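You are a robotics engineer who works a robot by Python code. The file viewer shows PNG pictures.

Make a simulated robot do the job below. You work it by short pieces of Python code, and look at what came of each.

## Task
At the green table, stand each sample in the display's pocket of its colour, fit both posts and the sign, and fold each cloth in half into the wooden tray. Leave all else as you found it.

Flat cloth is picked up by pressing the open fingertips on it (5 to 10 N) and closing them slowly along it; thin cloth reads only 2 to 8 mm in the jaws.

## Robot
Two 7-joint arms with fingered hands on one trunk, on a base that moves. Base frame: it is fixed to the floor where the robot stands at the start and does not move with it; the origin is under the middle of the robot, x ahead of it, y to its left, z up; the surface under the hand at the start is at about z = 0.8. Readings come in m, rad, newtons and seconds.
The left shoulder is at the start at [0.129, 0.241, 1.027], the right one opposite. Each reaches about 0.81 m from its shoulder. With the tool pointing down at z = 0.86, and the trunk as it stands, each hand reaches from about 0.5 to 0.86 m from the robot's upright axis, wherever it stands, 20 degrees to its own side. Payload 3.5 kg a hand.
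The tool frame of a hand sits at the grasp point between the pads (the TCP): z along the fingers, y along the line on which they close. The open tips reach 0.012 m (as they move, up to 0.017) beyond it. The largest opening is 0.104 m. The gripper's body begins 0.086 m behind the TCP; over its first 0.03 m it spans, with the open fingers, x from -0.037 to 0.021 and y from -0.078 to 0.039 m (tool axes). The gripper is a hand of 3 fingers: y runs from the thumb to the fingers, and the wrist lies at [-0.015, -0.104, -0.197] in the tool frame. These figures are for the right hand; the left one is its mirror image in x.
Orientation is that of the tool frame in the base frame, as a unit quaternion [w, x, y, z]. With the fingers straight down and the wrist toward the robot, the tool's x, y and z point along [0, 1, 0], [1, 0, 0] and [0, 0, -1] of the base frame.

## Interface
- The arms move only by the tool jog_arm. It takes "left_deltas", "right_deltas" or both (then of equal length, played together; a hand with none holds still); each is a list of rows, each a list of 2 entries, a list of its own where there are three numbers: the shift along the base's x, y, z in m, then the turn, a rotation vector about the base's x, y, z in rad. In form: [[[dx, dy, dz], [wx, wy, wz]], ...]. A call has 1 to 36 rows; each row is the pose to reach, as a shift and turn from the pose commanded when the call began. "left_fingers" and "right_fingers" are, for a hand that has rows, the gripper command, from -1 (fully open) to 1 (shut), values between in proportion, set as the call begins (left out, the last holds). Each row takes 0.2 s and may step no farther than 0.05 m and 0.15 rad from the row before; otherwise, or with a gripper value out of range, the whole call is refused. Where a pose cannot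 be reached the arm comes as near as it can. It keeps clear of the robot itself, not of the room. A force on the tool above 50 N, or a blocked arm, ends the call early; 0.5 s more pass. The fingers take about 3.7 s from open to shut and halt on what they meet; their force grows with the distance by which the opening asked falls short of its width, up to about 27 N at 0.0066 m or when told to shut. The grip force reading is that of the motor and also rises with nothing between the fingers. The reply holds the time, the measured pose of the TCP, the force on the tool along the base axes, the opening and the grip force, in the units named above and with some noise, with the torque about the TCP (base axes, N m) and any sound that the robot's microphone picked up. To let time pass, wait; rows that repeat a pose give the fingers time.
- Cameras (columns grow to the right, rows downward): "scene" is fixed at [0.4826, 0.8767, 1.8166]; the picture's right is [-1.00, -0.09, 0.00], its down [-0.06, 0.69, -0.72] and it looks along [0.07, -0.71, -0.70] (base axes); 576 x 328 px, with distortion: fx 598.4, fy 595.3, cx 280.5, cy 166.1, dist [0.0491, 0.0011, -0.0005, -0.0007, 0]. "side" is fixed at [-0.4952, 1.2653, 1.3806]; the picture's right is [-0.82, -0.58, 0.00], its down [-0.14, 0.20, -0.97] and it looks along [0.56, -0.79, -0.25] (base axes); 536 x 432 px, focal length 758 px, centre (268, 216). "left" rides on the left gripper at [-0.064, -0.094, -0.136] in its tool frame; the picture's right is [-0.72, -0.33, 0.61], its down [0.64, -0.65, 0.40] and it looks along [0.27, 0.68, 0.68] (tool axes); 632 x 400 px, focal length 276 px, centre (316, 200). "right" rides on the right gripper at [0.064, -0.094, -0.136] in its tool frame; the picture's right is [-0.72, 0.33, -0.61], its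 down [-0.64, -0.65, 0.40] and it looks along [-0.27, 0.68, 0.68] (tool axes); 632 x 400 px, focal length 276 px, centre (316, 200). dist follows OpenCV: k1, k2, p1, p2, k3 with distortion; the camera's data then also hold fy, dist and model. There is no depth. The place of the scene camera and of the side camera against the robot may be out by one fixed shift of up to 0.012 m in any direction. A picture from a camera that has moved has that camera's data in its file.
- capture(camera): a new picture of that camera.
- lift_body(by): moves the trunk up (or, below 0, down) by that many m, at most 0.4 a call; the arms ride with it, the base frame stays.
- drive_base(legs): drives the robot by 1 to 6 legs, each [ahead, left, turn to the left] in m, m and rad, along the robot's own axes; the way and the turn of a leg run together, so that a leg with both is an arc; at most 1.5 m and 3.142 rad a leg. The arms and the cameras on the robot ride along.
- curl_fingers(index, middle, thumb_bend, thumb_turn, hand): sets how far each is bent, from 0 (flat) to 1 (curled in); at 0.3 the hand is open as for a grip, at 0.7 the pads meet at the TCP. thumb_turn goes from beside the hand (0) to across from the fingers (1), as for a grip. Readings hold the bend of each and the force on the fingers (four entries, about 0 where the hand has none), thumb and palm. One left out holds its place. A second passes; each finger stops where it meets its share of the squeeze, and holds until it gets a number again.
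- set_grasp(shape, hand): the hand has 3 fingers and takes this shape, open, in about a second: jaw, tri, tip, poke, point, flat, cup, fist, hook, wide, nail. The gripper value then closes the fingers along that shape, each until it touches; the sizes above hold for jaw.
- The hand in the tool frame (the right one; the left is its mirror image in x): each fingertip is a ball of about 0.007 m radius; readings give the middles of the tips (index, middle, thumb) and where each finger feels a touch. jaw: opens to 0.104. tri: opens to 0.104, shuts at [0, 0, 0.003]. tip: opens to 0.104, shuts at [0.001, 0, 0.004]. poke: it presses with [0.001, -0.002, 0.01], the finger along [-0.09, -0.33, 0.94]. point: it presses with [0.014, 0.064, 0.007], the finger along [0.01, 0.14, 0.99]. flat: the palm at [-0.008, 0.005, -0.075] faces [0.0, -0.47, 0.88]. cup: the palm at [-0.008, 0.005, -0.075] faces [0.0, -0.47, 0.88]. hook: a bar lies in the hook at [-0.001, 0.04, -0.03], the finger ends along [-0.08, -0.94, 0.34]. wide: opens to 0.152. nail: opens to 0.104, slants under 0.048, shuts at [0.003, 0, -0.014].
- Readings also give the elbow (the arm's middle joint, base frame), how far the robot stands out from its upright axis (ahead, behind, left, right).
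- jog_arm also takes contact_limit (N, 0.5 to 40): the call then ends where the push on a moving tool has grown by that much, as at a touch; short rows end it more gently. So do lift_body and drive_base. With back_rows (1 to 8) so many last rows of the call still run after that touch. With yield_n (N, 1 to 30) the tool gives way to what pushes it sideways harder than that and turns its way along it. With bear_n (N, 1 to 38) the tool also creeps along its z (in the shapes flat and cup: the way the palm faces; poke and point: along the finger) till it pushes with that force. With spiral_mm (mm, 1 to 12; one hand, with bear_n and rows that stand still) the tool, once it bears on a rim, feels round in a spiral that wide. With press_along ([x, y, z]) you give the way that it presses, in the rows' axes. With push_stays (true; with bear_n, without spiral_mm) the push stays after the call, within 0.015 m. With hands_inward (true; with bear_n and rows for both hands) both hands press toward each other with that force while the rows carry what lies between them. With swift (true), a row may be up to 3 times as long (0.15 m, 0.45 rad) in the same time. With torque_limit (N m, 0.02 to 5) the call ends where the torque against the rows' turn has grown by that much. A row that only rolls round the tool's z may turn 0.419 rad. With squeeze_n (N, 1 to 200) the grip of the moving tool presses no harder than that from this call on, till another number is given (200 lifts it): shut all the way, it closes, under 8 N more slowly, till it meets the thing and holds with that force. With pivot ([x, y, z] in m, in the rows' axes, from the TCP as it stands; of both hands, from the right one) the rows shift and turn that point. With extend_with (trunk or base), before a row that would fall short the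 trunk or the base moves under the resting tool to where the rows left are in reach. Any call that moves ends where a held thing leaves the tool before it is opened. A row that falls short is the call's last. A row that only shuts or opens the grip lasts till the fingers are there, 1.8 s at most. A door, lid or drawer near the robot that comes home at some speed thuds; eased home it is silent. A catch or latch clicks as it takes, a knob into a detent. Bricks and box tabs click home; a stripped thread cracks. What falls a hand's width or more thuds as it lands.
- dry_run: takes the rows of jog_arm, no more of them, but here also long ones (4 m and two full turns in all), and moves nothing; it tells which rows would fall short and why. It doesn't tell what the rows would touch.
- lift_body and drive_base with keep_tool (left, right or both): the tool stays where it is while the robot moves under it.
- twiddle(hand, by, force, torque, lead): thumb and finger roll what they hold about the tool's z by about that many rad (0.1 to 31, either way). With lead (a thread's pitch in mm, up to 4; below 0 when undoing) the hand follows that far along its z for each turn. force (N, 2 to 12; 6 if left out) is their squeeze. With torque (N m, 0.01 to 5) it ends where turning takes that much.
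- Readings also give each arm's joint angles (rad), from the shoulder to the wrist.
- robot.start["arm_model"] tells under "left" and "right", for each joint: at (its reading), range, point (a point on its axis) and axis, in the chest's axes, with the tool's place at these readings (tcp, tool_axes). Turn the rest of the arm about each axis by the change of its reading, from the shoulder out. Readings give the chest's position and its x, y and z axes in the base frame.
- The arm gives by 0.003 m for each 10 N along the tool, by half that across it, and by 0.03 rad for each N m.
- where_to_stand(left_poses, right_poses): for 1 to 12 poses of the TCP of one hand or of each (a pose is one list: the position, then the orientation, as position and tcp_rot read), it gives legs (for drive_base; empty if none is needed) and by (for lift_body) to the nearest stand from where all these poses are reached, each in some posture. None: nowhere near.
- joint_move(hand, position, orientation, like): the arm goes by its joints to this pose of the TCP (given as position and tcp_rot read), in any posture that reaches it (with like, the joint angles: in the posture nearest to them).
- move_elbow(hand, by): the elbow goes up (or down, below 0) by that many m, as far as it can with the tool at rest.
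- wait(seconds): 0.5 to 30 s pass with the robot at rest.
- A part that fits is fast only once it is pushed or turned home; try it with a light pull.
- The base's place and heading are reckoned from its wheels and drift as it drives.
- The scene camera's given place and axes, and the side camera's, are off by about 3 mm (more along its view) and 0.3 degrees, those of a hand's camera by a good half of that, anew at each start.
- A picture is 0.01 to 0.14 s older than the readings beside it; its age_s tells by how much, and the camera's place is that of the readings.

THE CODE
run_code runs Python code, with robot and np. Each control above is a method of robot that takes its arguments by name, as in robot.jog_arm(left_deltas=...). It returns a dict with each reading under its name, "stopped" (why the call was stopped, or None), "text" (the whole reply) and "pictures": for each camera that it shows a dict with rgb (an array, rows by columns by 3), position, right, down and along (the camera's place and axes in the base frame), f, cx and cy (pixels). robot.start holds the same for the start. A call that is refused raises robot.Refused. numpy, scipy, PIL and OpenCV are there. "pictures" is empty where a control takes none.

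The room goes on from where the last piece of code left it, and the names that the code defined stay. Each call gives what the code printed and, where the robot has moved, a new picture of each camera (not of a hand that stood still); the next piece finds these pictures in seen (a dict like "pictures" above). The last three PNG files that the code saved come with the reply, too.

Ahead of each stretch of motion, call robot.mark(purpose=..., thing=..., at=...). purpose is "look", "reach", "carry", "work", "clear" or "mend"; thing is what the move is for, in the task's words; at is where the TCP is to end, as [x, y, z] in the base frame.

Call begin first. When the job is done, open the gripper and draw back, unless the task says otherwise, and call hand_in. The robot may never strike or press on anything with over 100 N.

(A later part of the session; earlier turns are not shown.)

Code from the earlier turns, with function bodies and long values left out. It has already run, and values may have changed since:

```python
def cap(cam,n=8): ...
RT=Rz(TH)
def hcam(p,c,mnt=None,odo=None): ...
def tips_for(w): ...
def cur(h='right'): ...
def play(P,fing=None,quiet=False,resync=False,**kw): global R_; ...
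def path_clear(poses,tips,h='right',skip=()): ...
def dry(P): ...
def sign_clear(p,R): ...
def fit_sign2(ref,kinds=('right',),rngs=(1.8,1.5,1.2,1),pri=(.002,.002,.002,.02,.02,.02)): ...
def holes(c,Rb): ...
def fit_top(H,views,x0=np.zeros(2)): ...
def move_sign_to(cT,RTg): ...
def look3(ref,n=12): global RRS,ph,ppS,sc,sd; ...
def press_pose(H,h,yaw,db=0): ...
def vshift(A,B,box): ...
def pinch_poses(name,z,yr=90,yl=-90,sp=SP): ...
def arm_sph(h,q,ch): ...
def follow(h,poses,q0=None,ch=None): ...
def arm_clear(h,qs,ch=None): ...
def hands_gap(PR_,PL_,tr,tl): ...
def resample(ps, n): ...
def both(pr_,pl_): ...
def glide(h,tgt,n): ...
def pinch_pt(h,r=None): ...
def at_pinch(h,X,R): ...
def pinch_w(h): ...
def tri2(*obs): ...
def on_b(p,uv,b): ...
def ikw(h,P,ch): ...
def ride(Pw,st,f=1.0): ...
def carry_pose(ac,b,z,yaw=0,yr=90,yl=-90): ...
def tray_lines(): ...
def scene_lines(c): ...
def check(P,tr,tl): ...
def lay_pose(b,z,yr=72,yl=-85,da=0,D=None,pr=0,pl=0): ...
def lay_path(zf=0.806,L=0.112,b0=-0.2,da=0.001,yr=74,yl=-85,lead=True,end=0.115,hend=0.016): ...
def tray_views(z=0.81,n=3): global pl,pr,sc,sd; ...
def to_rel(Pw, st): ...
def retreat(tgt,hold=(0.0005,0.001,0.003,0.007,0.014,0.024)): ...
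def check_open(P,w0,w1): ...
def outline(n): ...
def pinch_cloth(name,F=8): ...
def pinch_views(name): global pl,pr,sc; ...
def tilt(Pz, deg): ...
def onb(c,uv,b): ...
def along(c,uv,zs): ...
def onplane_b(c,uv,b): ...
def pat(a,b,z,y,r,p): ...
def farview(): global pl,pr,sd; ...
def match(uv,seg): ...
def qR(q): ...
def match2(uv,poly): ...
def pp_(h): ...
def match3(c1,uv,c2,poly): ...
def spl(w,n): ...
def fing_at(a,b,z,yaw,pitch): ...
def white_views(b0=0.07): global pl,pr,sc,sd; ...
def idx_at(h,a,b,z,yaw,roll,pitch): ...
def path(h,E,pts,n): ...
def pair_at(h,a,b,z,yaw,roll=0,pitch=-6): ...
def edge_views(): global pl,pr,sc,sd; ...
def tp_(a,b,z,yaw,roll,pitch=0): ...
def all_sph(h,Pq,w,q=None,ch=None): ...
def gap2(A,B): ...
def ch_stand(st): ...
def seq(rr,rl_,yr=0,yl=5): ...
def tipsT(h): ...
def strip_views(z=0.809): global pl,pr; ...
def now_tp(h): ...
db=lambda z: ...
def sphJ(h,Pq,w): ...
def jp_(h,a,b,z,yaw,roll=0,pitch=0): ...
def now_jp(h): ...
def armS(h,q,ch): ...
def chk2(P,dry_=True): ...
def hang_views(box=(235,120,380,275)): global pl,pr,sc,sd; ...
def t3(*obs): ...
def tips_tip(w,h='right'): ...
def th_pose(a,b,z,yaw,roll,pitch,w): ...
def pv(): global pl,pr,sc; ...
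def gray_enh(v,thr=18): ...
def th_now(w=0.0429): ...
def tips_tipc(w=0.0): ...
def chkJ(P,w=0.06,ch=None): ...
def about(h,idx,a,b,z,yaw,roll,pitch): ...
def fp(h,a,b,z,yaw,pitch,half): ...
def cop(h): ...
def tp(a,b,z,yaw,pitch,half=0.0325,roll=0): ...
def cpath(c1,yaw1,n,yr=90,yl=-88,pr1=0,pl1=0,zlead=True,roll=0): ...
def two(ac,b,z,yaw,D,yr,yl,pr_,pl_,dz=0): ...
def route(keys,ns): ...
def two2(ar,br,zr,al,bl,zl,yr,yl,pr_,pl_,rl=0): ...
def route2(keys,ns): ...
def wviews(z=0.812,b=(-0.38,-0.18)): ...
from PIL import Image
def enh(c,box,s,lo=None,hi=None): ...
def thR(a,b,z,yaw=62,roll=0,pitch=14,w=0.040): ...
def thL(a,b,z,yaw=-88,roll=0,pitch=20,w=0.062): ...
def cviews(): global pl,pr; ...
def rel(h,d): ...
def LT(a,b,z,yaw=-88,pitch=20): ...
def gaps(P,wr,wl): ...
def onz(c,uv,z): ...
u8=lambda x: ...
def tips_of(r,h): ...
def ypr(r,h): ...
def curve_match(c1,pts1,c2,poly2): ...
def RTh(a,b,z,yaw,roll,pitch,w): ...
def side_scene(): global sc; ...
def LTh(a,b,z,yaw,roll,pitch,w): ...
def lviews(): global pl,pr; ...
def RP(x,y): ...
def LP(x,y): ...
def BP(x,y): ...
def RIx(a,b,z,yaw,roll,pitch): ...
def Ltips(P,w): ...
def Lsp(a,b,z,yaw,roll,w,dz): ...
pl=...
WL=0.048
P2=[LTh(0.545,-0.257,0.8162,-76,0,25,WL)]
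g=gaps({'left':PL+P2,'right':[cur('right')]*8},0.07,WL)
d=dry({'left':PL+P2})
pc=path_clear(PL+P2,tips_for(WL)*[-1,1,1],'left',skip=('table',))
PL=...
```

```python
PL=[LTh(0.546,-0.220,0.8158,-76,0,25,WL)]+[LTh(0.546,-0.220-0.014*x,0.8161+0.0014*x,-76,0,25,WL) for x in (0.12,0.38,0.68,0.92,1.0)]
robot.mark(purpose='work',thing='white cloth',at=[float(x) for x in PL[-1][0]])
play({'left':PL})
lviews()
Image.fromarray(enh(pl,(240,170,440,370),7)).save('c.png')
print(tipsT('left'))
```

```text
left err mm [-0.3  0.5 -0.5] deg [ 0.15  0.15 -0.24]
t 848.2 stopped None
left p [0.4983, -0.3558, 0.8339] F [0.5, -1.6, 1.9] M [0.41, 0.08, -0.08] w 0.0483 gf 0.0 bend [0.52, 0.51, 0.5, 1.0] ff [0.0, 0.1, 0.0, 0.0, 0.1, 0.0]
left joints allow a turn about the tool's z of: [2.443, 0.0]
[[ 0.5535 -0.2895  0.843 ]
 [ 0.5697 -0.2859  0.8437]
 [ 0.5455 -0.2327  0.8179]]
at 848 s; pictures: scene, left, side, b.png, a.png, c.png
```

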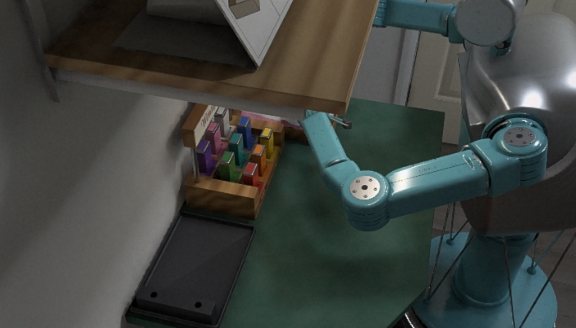

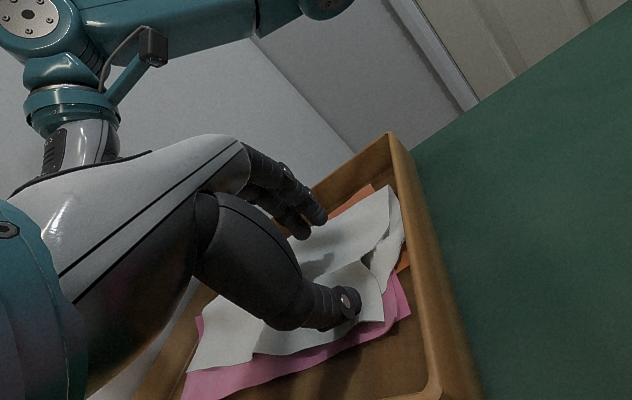

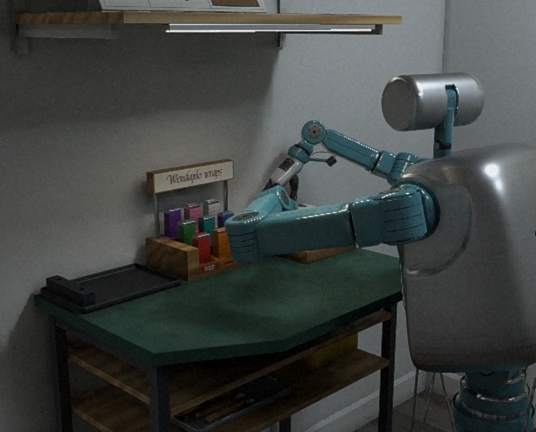

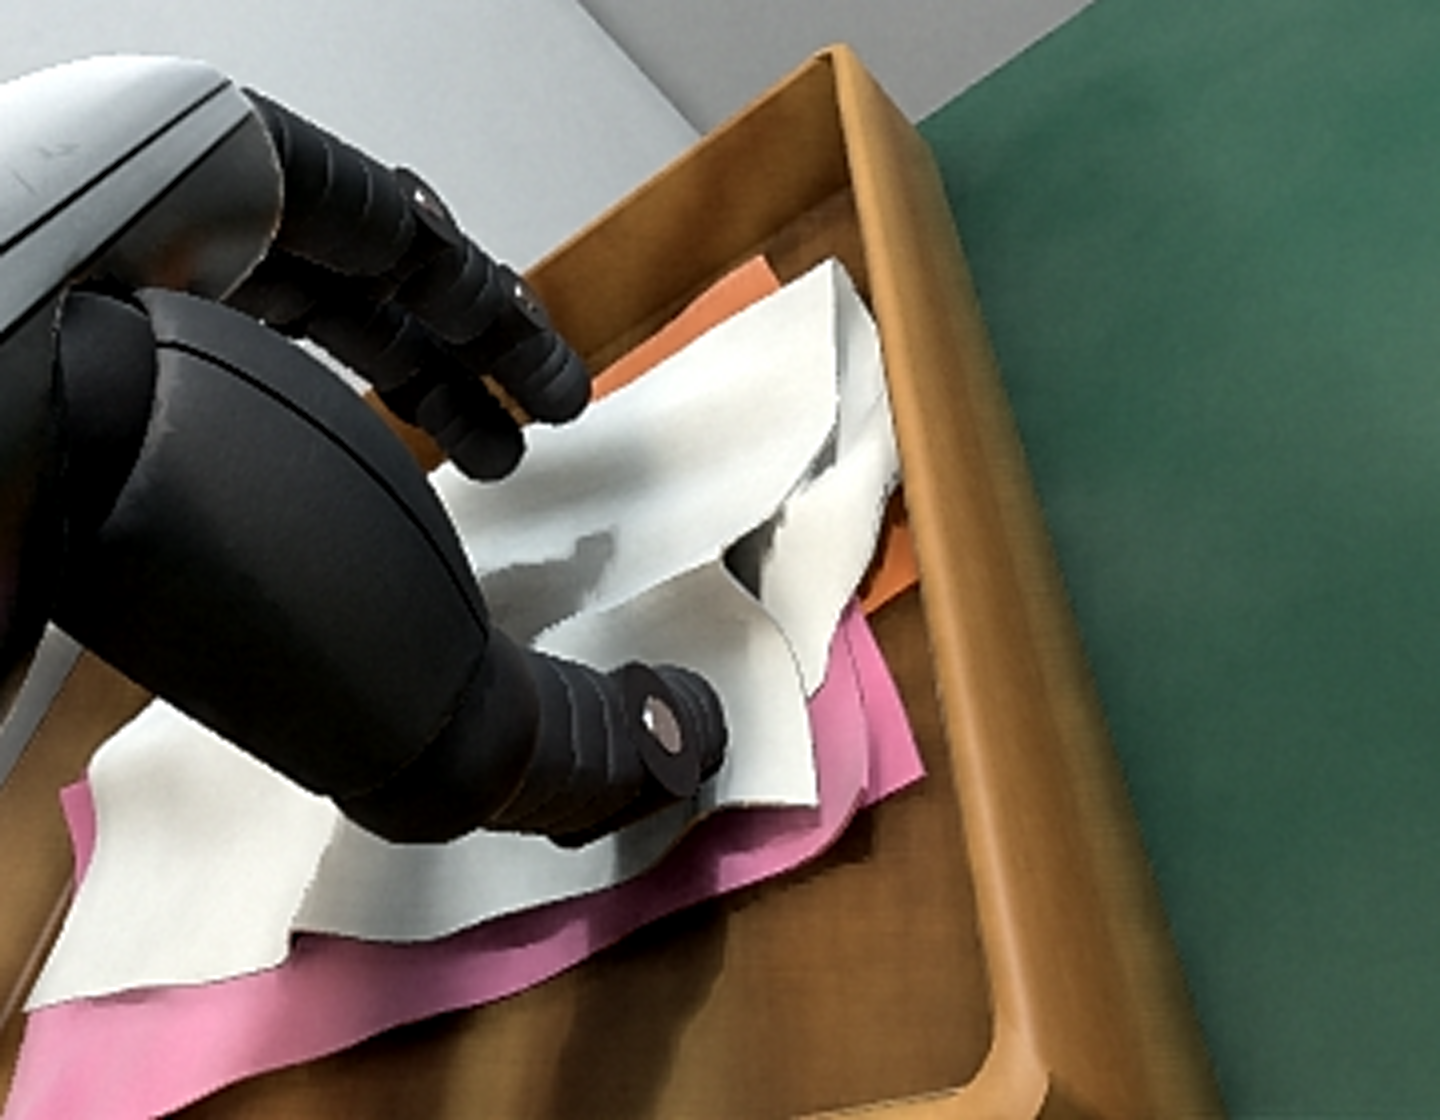

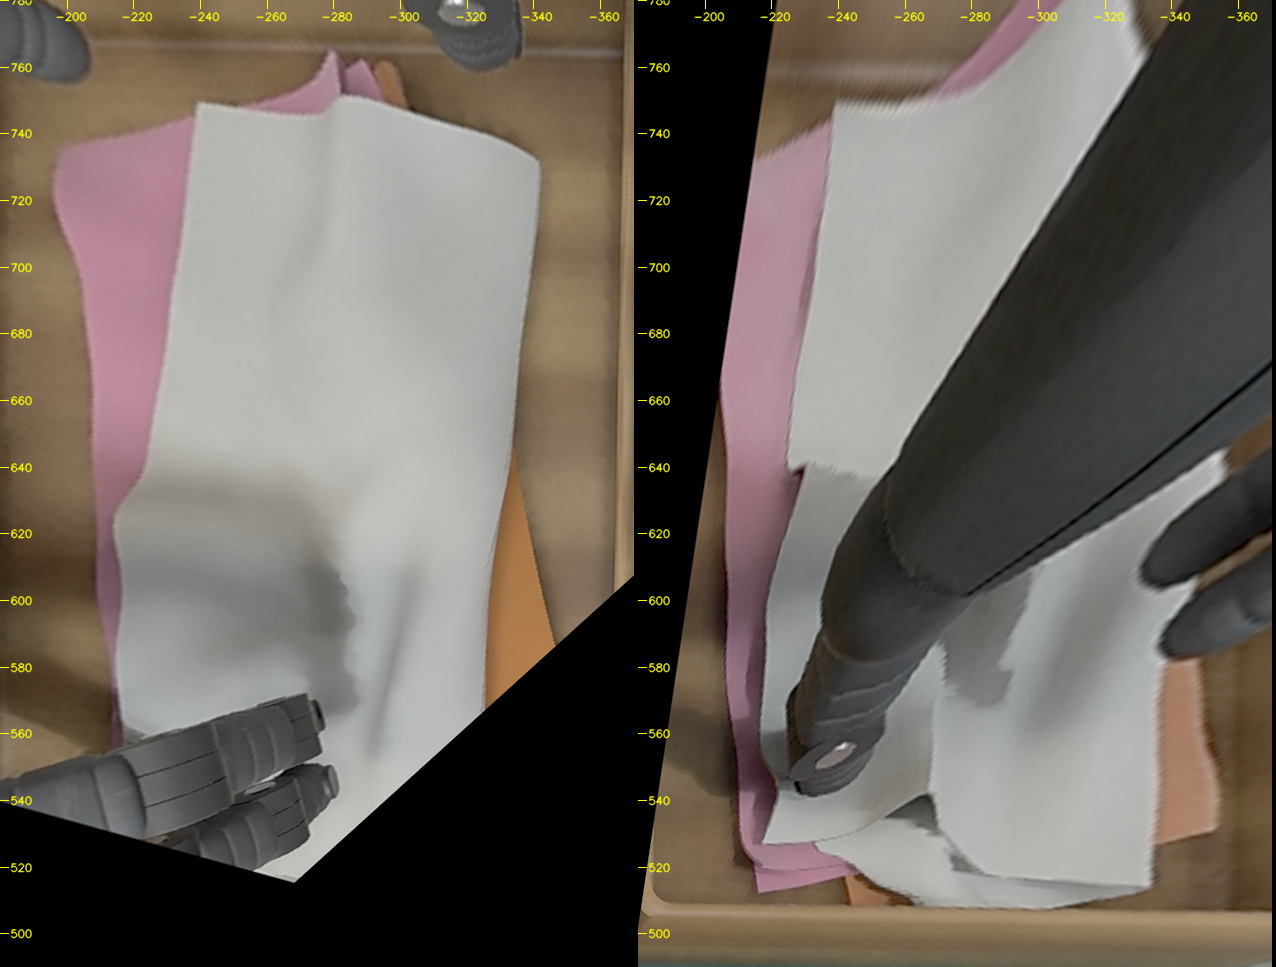

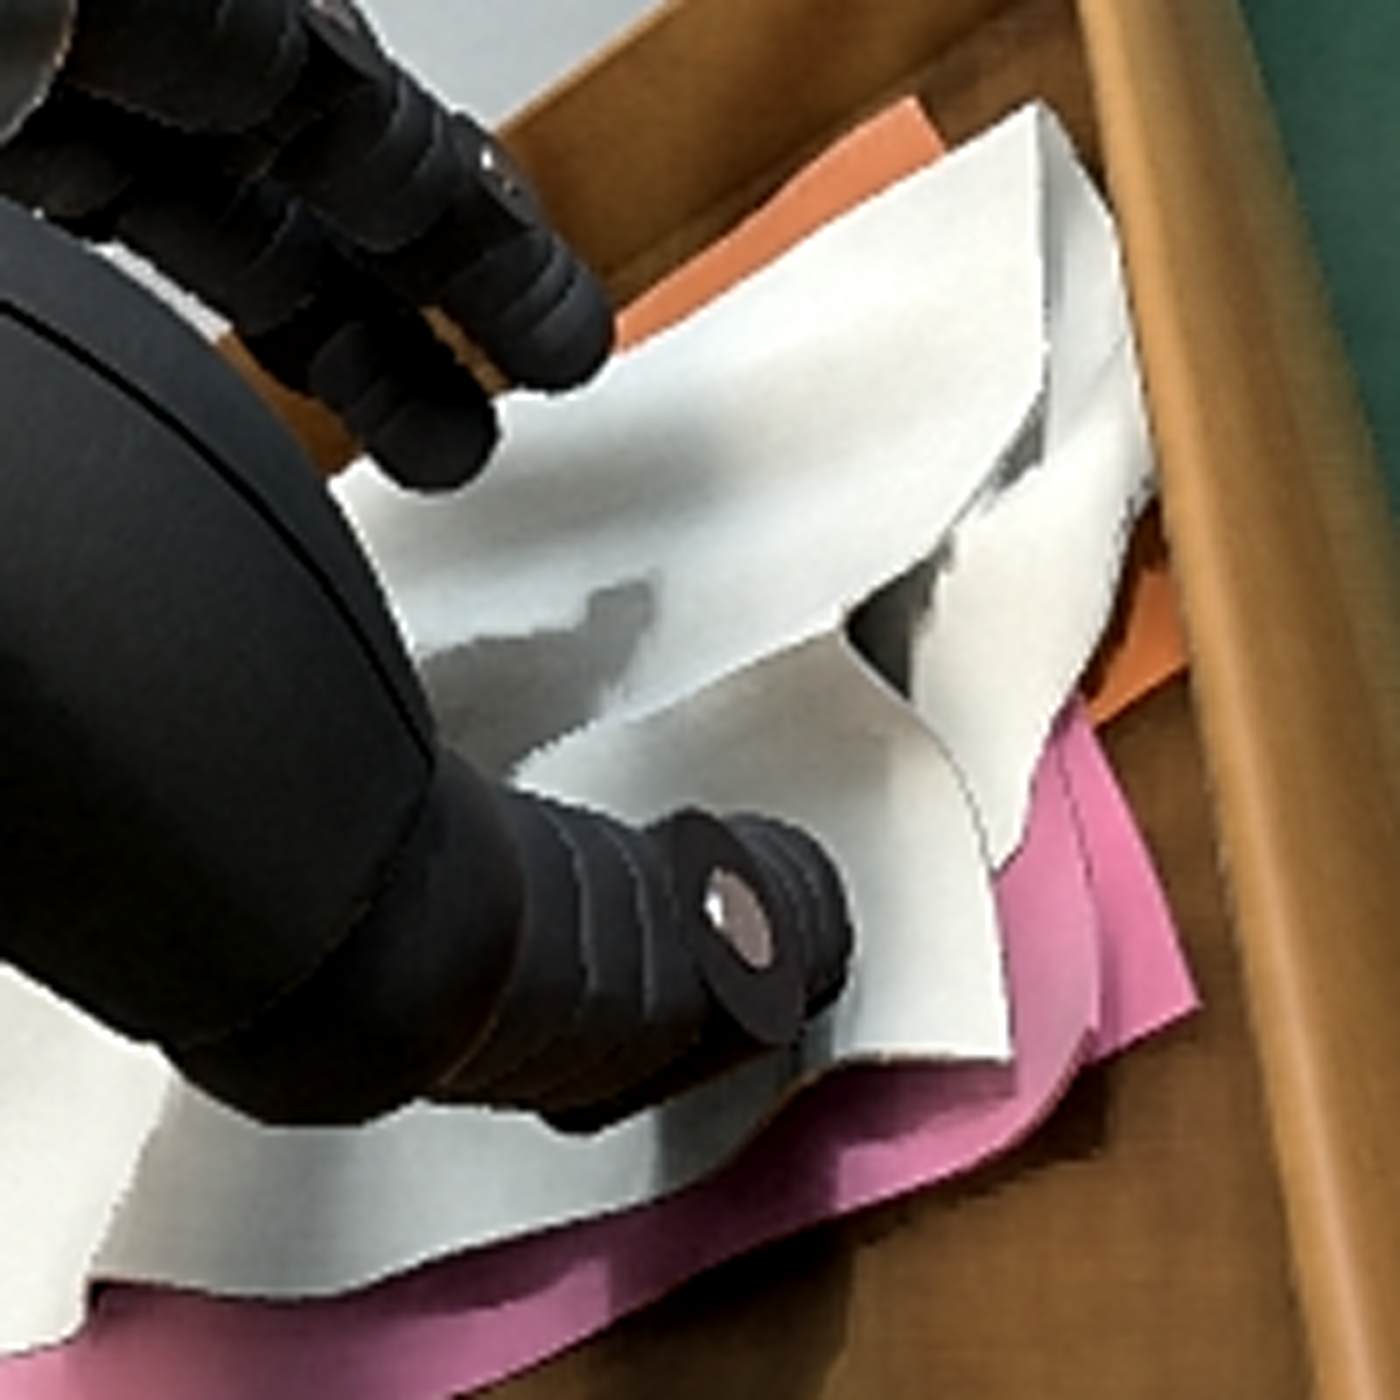

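```python
PL=[LTh(0.546,-0.234-0.013*x,0.81705,-76,0,25,WL) for x in (0.0,0.15,0.42,0.72,0.93,1.0)]
robot.mark(purpose='work',thing='white cloth',at=[float(x) for x in PL[-1][0]])
play({'left':PL})
lviews()
Image.fromarray(enh(pl,(240,170,440,370),7)).save('c.png')
print(tipsT('left'))
```

```text
left err mm [-0.4  0.6 -0.4] deg [ 0.15  0.15 -0.24]
t 849.7 stopped None
left p [0.4959, -0.3685, 0.8336] F [0.2, -1.9, 1.3] M [0.37, 0.06, -0.05] w 0.0483 gf 0.0 bend [0.52, 0.51, 0.5, 1.0] ff [0.0, 0.0, 0.0, 0.0, 0.0, 0.1]
left joints allow a turn about the tool's z of: [2.269, 0.0]
[[ 0.5534 -0.3025  0.8427]
 [ 0.5696 -0.2988  0.8434]
 [ 0.5453 -0.2456  0.8176]]
at 850 s; pictures: scene, left, side, b.png, a.png, c.png
```

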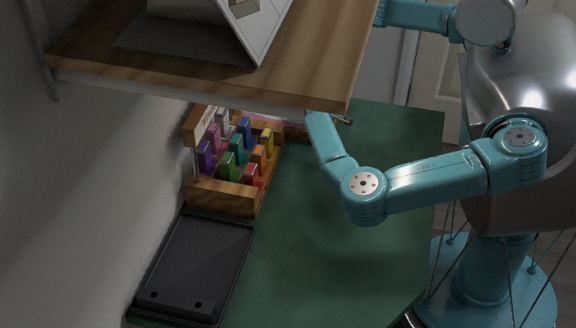

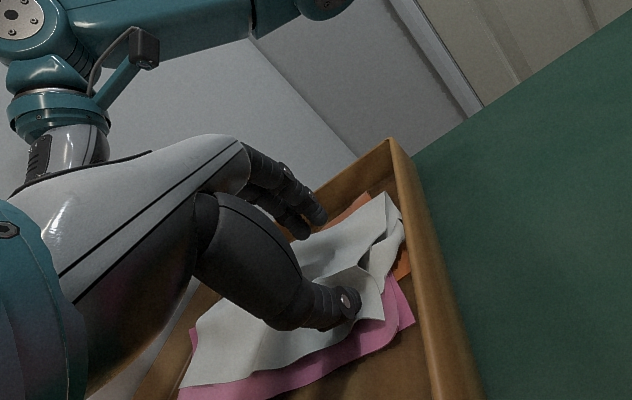

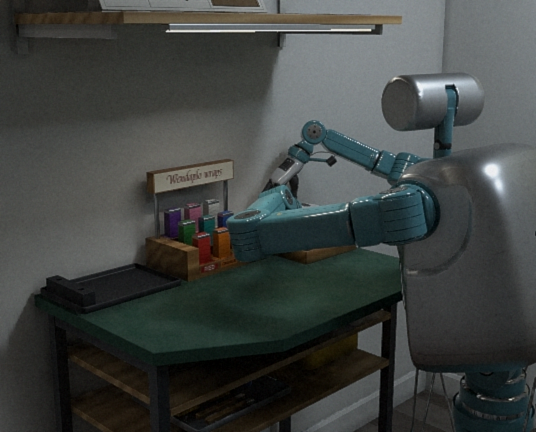

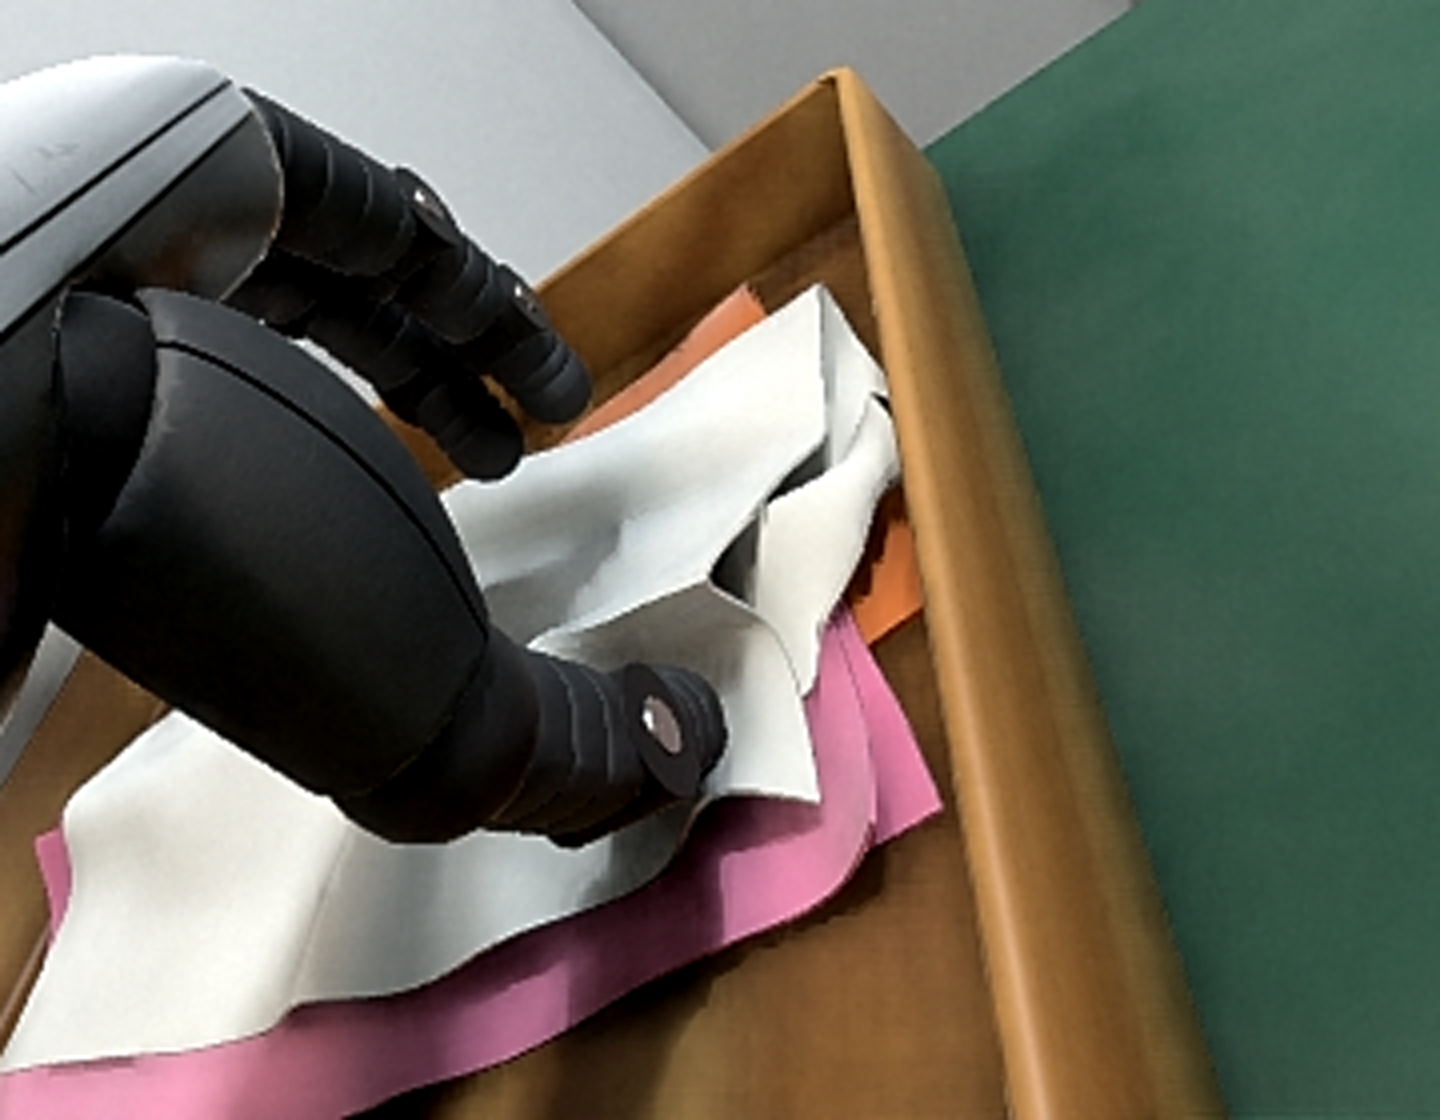

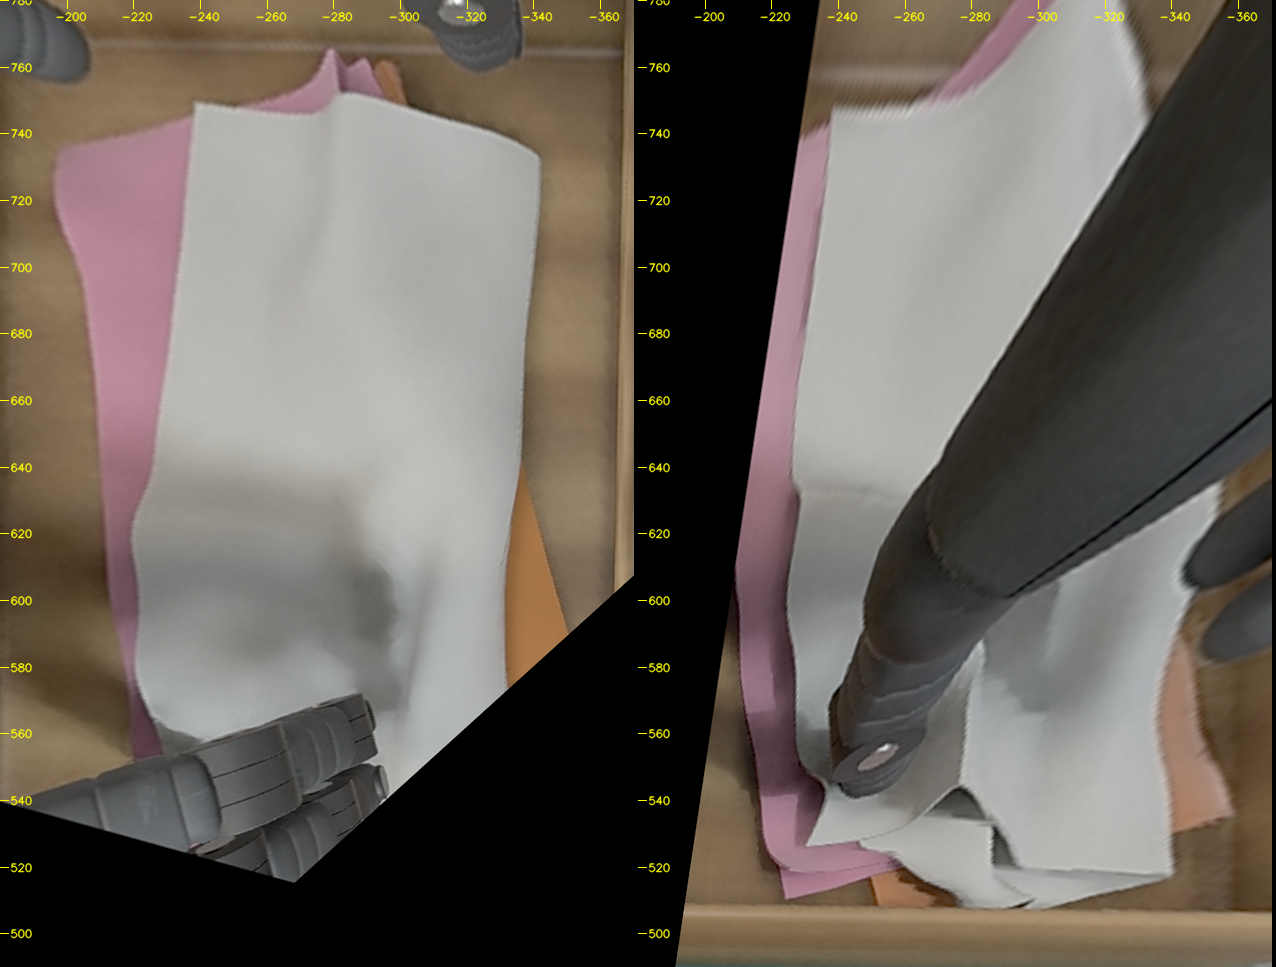

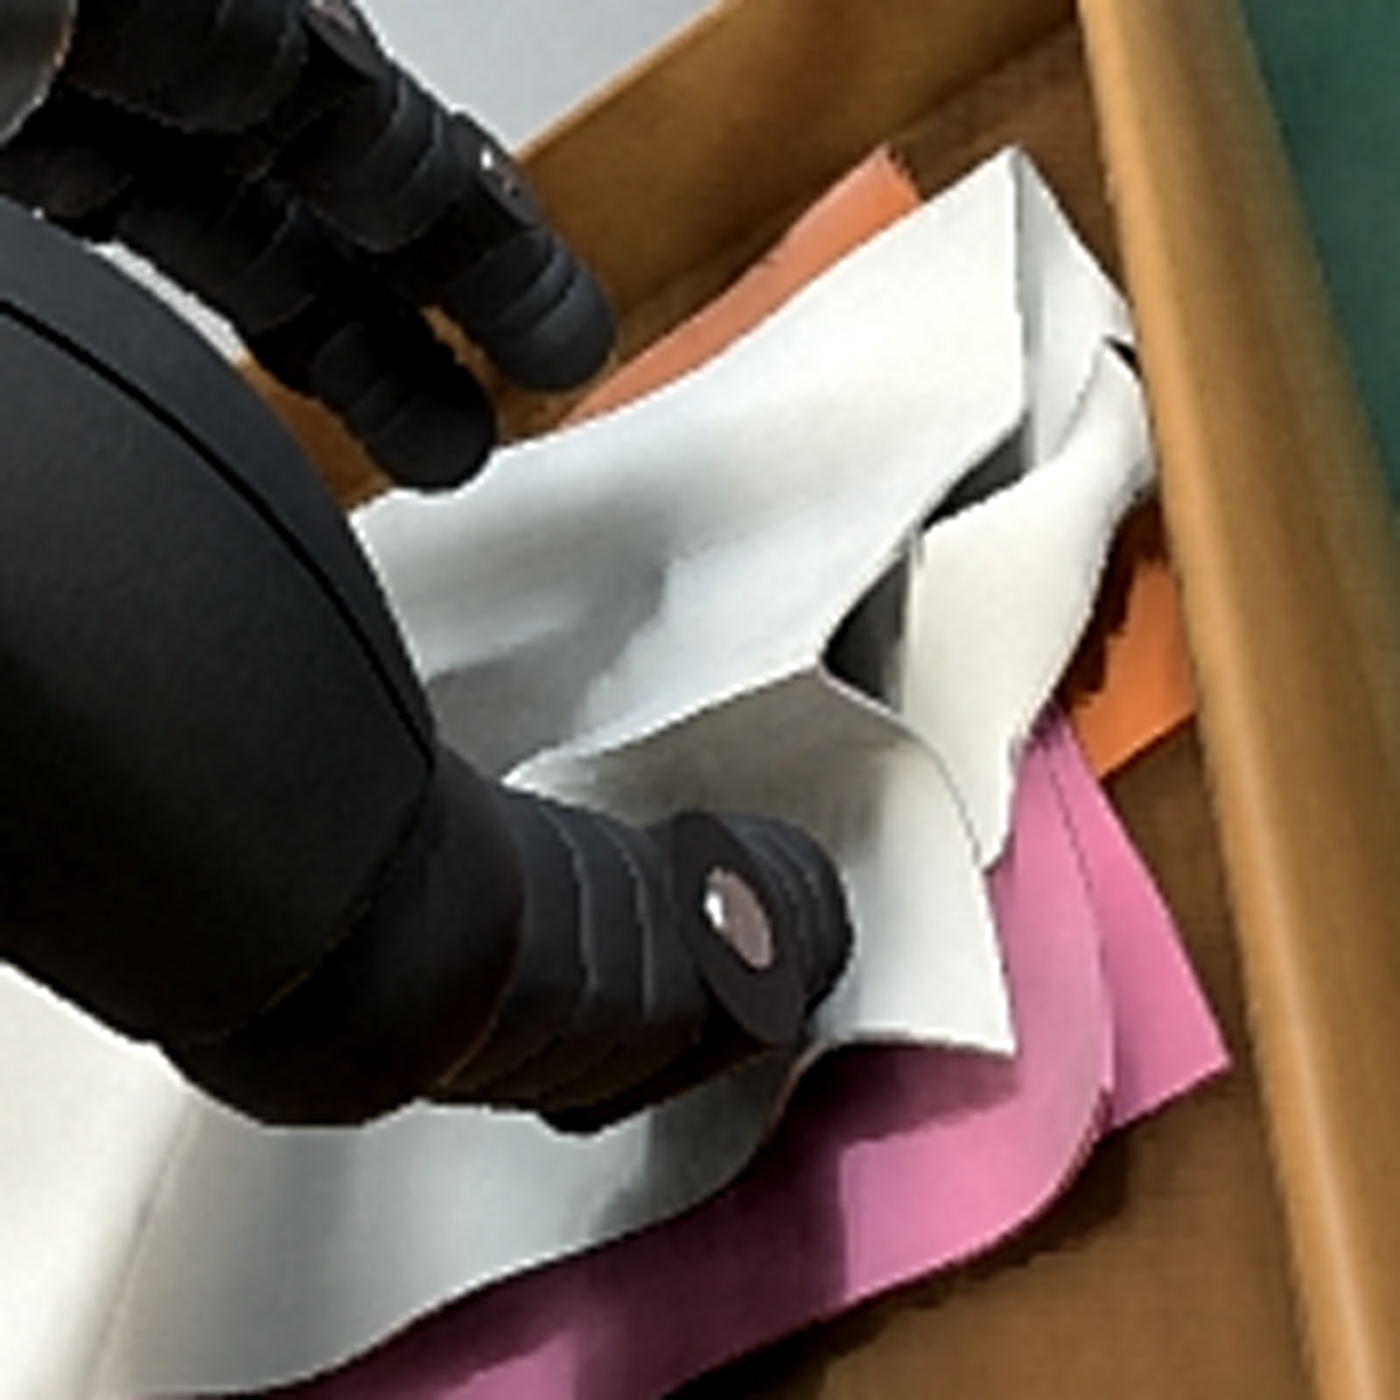

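```python
PL=[LTh(0.5455,-0.2465,0.822,-76,0,25,WL),LTh(0.542,-0.248,0.831,-76,0,25,WL),LTh(0.532,-0.256,0.838,-76,0,25,WL),LTh(0.522,-0.268,0.838,-76,0,25,WL),LTh(0.518,-0.275,0.834,-76,0,25,WL)]
pc=path_clear(PL+[LTh(0.517,-0.275,0.8145,-76,0,25,WL),LTh(0.518,-0.246,0.8145,-76,0,25,WL)],tips_for(WL)*[-1,1,1],'left',skip=('table',)); d=dry({'left':PL}); print(pc,d)
if pc[0][0]>4 and 'every row' in d:
    robot.mark(purpose='mend',thing='white cloth',at=[float(x) for x in PL[-1][0]])
    play({'left':PL})
    lviews()
    pl=hcam(cap('left',20),'left')
    Image.fromarray(enh(pl,(280,210,440,370),9)).save('c.png')
    print(tipsT('left'),(pl['position']@RT).round(3))
```

```text
((4.1, 'trayF', 'thumb1'), 5) every row is in reach
left err mm [-0.2  1.  -0.6] deg [ 0.15  0.15 -0.24]
t 851.2 stopped None
left p [0.4637, -0.3909, 0.8503] F [0.0, -1.6, 1.8] M [0.41, 0.02, -0.05] w 0.0483 gf 0.1 bend [0.52, 0.51, 0.5, 1.0] ff [0.0, 0.1, 0.1, 0.0, 0.0, 0.0]
left joints allow a turn about the tool's z of: [2.618, 0.0]
[[ 0.5255 -0.3301  0.8594]
 [ 0.5417 -0.3264  0.8601]
 [ 0.5175 -0.2732  0.8343]] [ 0.428 -0.176  0.935]
at 851 s; pictures: scene, left, side, b.png, a.png, c.png
```

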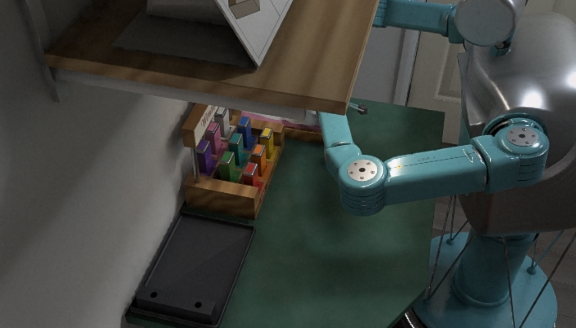

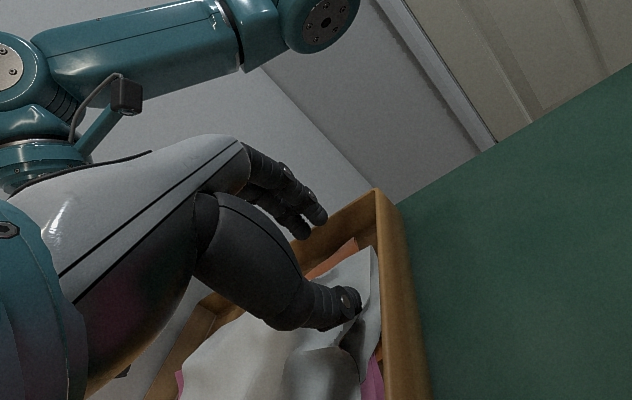

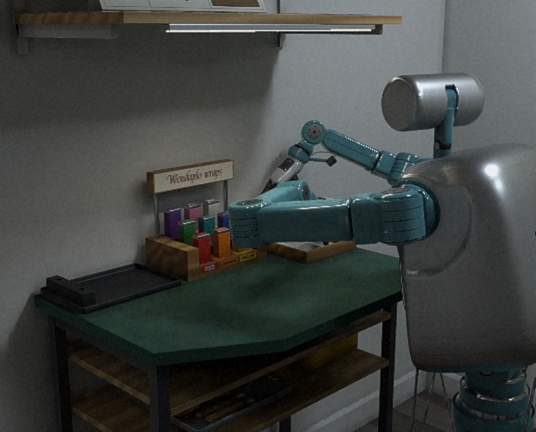

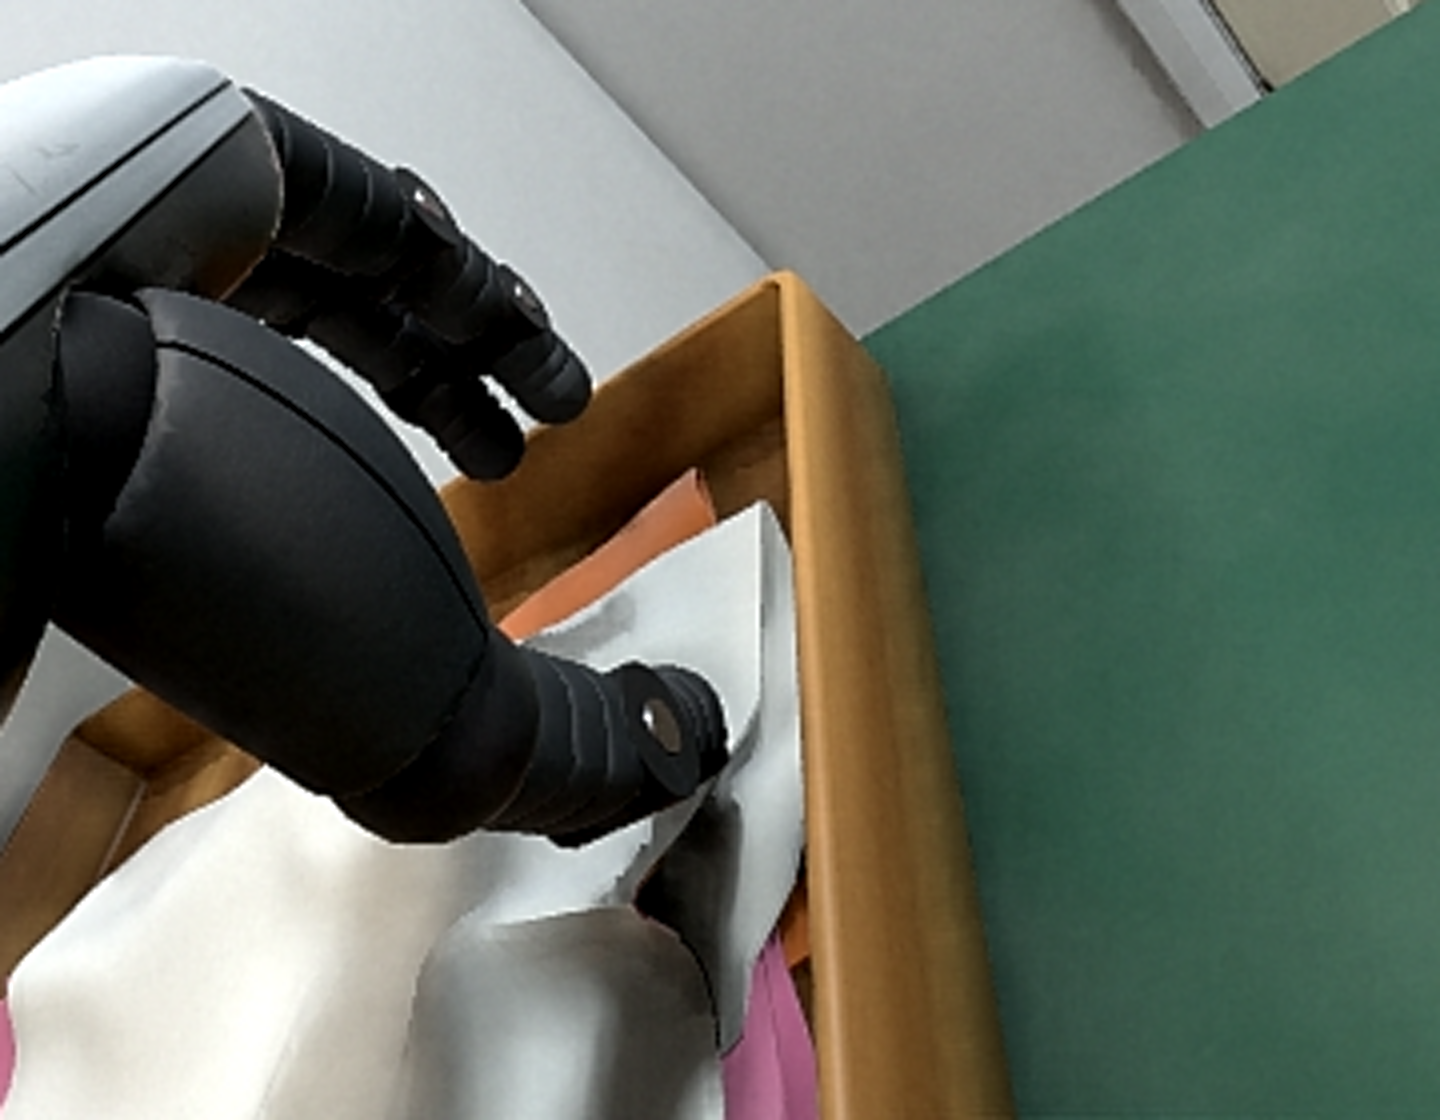

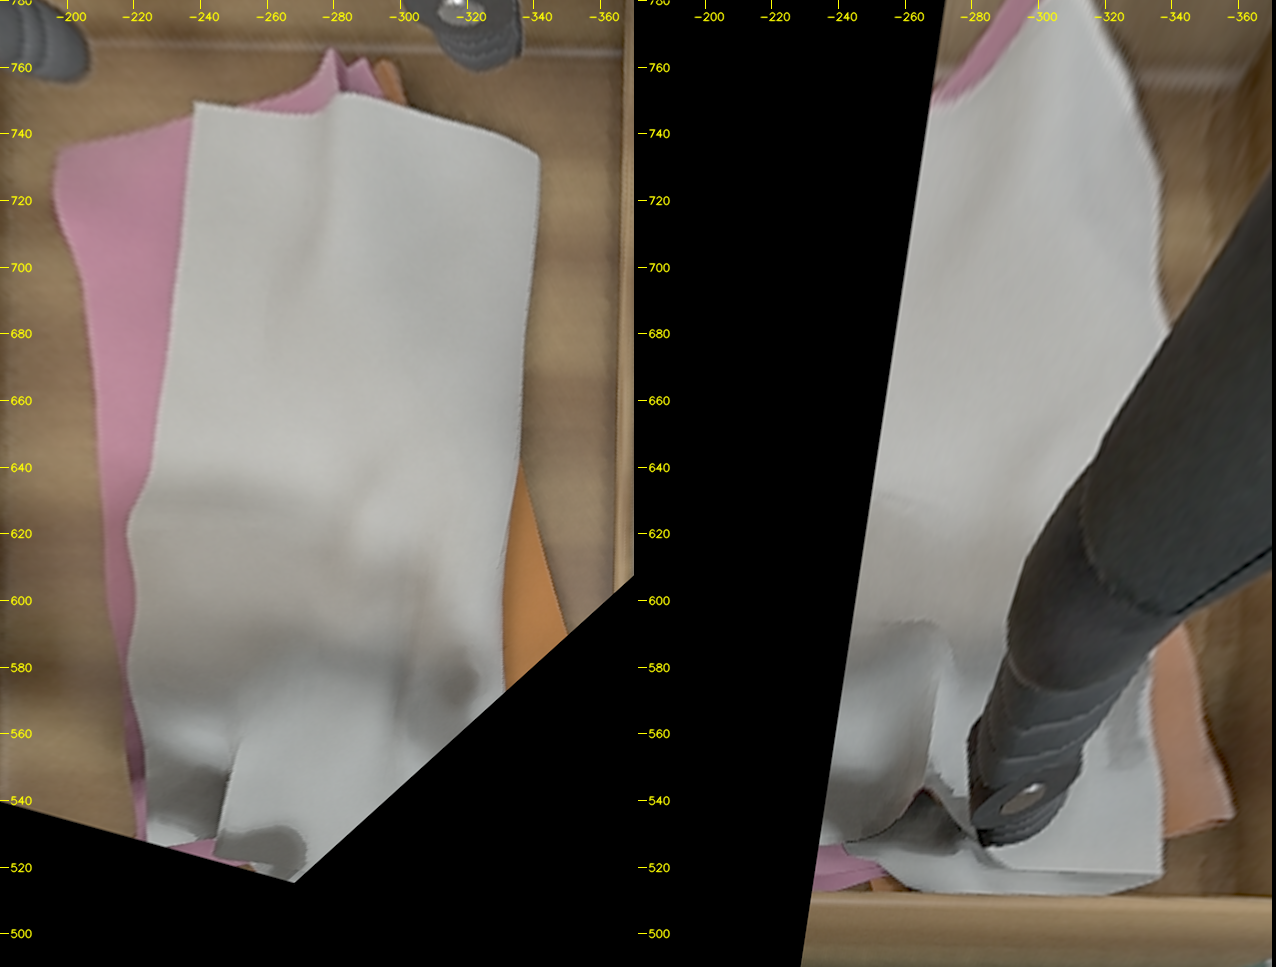

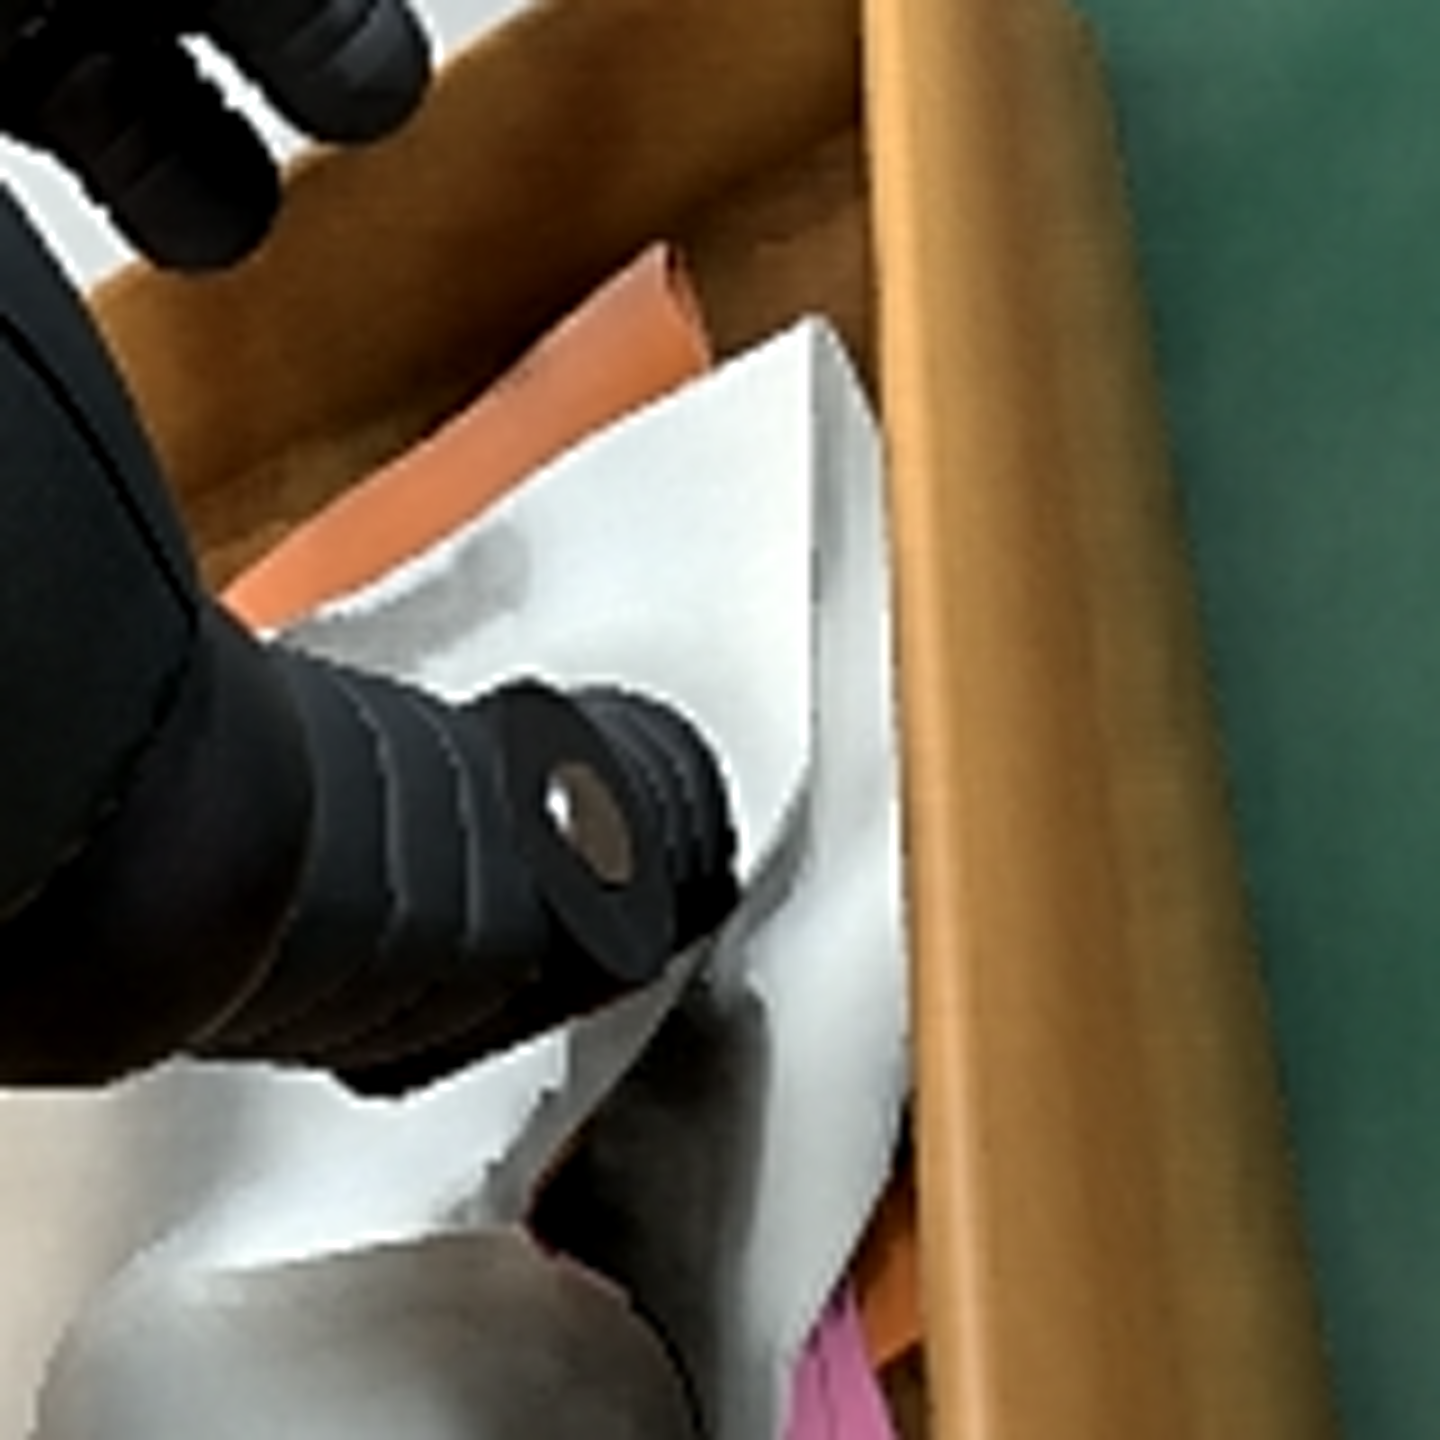

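```python
A=0.5168
PL=[LTh(A,-0.2735,0.828,-76,0,25,WL),LTh(A,-0.2735,0.822,-76,0,25,WL),LTh(A,-0.273,0.8185,-76,0,25,WL),LTh(A,-0.271,0.8168,-76,0,25,WL),LTh(A,-0.267,0.8160,-76,0,25,WL),LTh(A+0.0005,-0.263,0.8152,-76,0,25,WL),LTh(A+0.001,-0.258,0.8146,-76,0,25,WL),LTh(A+0.002,-0.253,0.8146,-76,0,25,WL),LTh(A+0.003,-0.250,0.8146,-76,0,25,WL)]
robot.mark(purpose='mend',thing='white cloth',at=[float(x) for x in PL[-1][0]])
play({'left':PL})
lviews()
Image.fromarray(enh(pl,(250,170,430,370),7)).save('c.png')
print(tipsT('left'))
```

```text
left err mm [-0.2  0.4  0.3] deg [ 0.15  0.15 -0.24]
t 853.4 stopped None
left p [0.4698, -0.3672, 0.8318] F [-0.2, -3.2, 4.1] M [0.48, 0.03, -0.04] w 0.0465 gf 0.0 bend [0.52, 0.51, 0.53, 1.0] ff [0.0, 0.1, 0.0, 0.0, 0.0, 0.0]
left joints allow a turn about the tool's z of: [2.618, 0.0]
[[ 0.5274 -0.3057  0.8409]
 [ 0.5436 -0.3021  0.8416]
 [ 0.5202 -0.25    0.8166]]
at 853 s; pictures: scene, left, side, b.png, a.png, c.png
```

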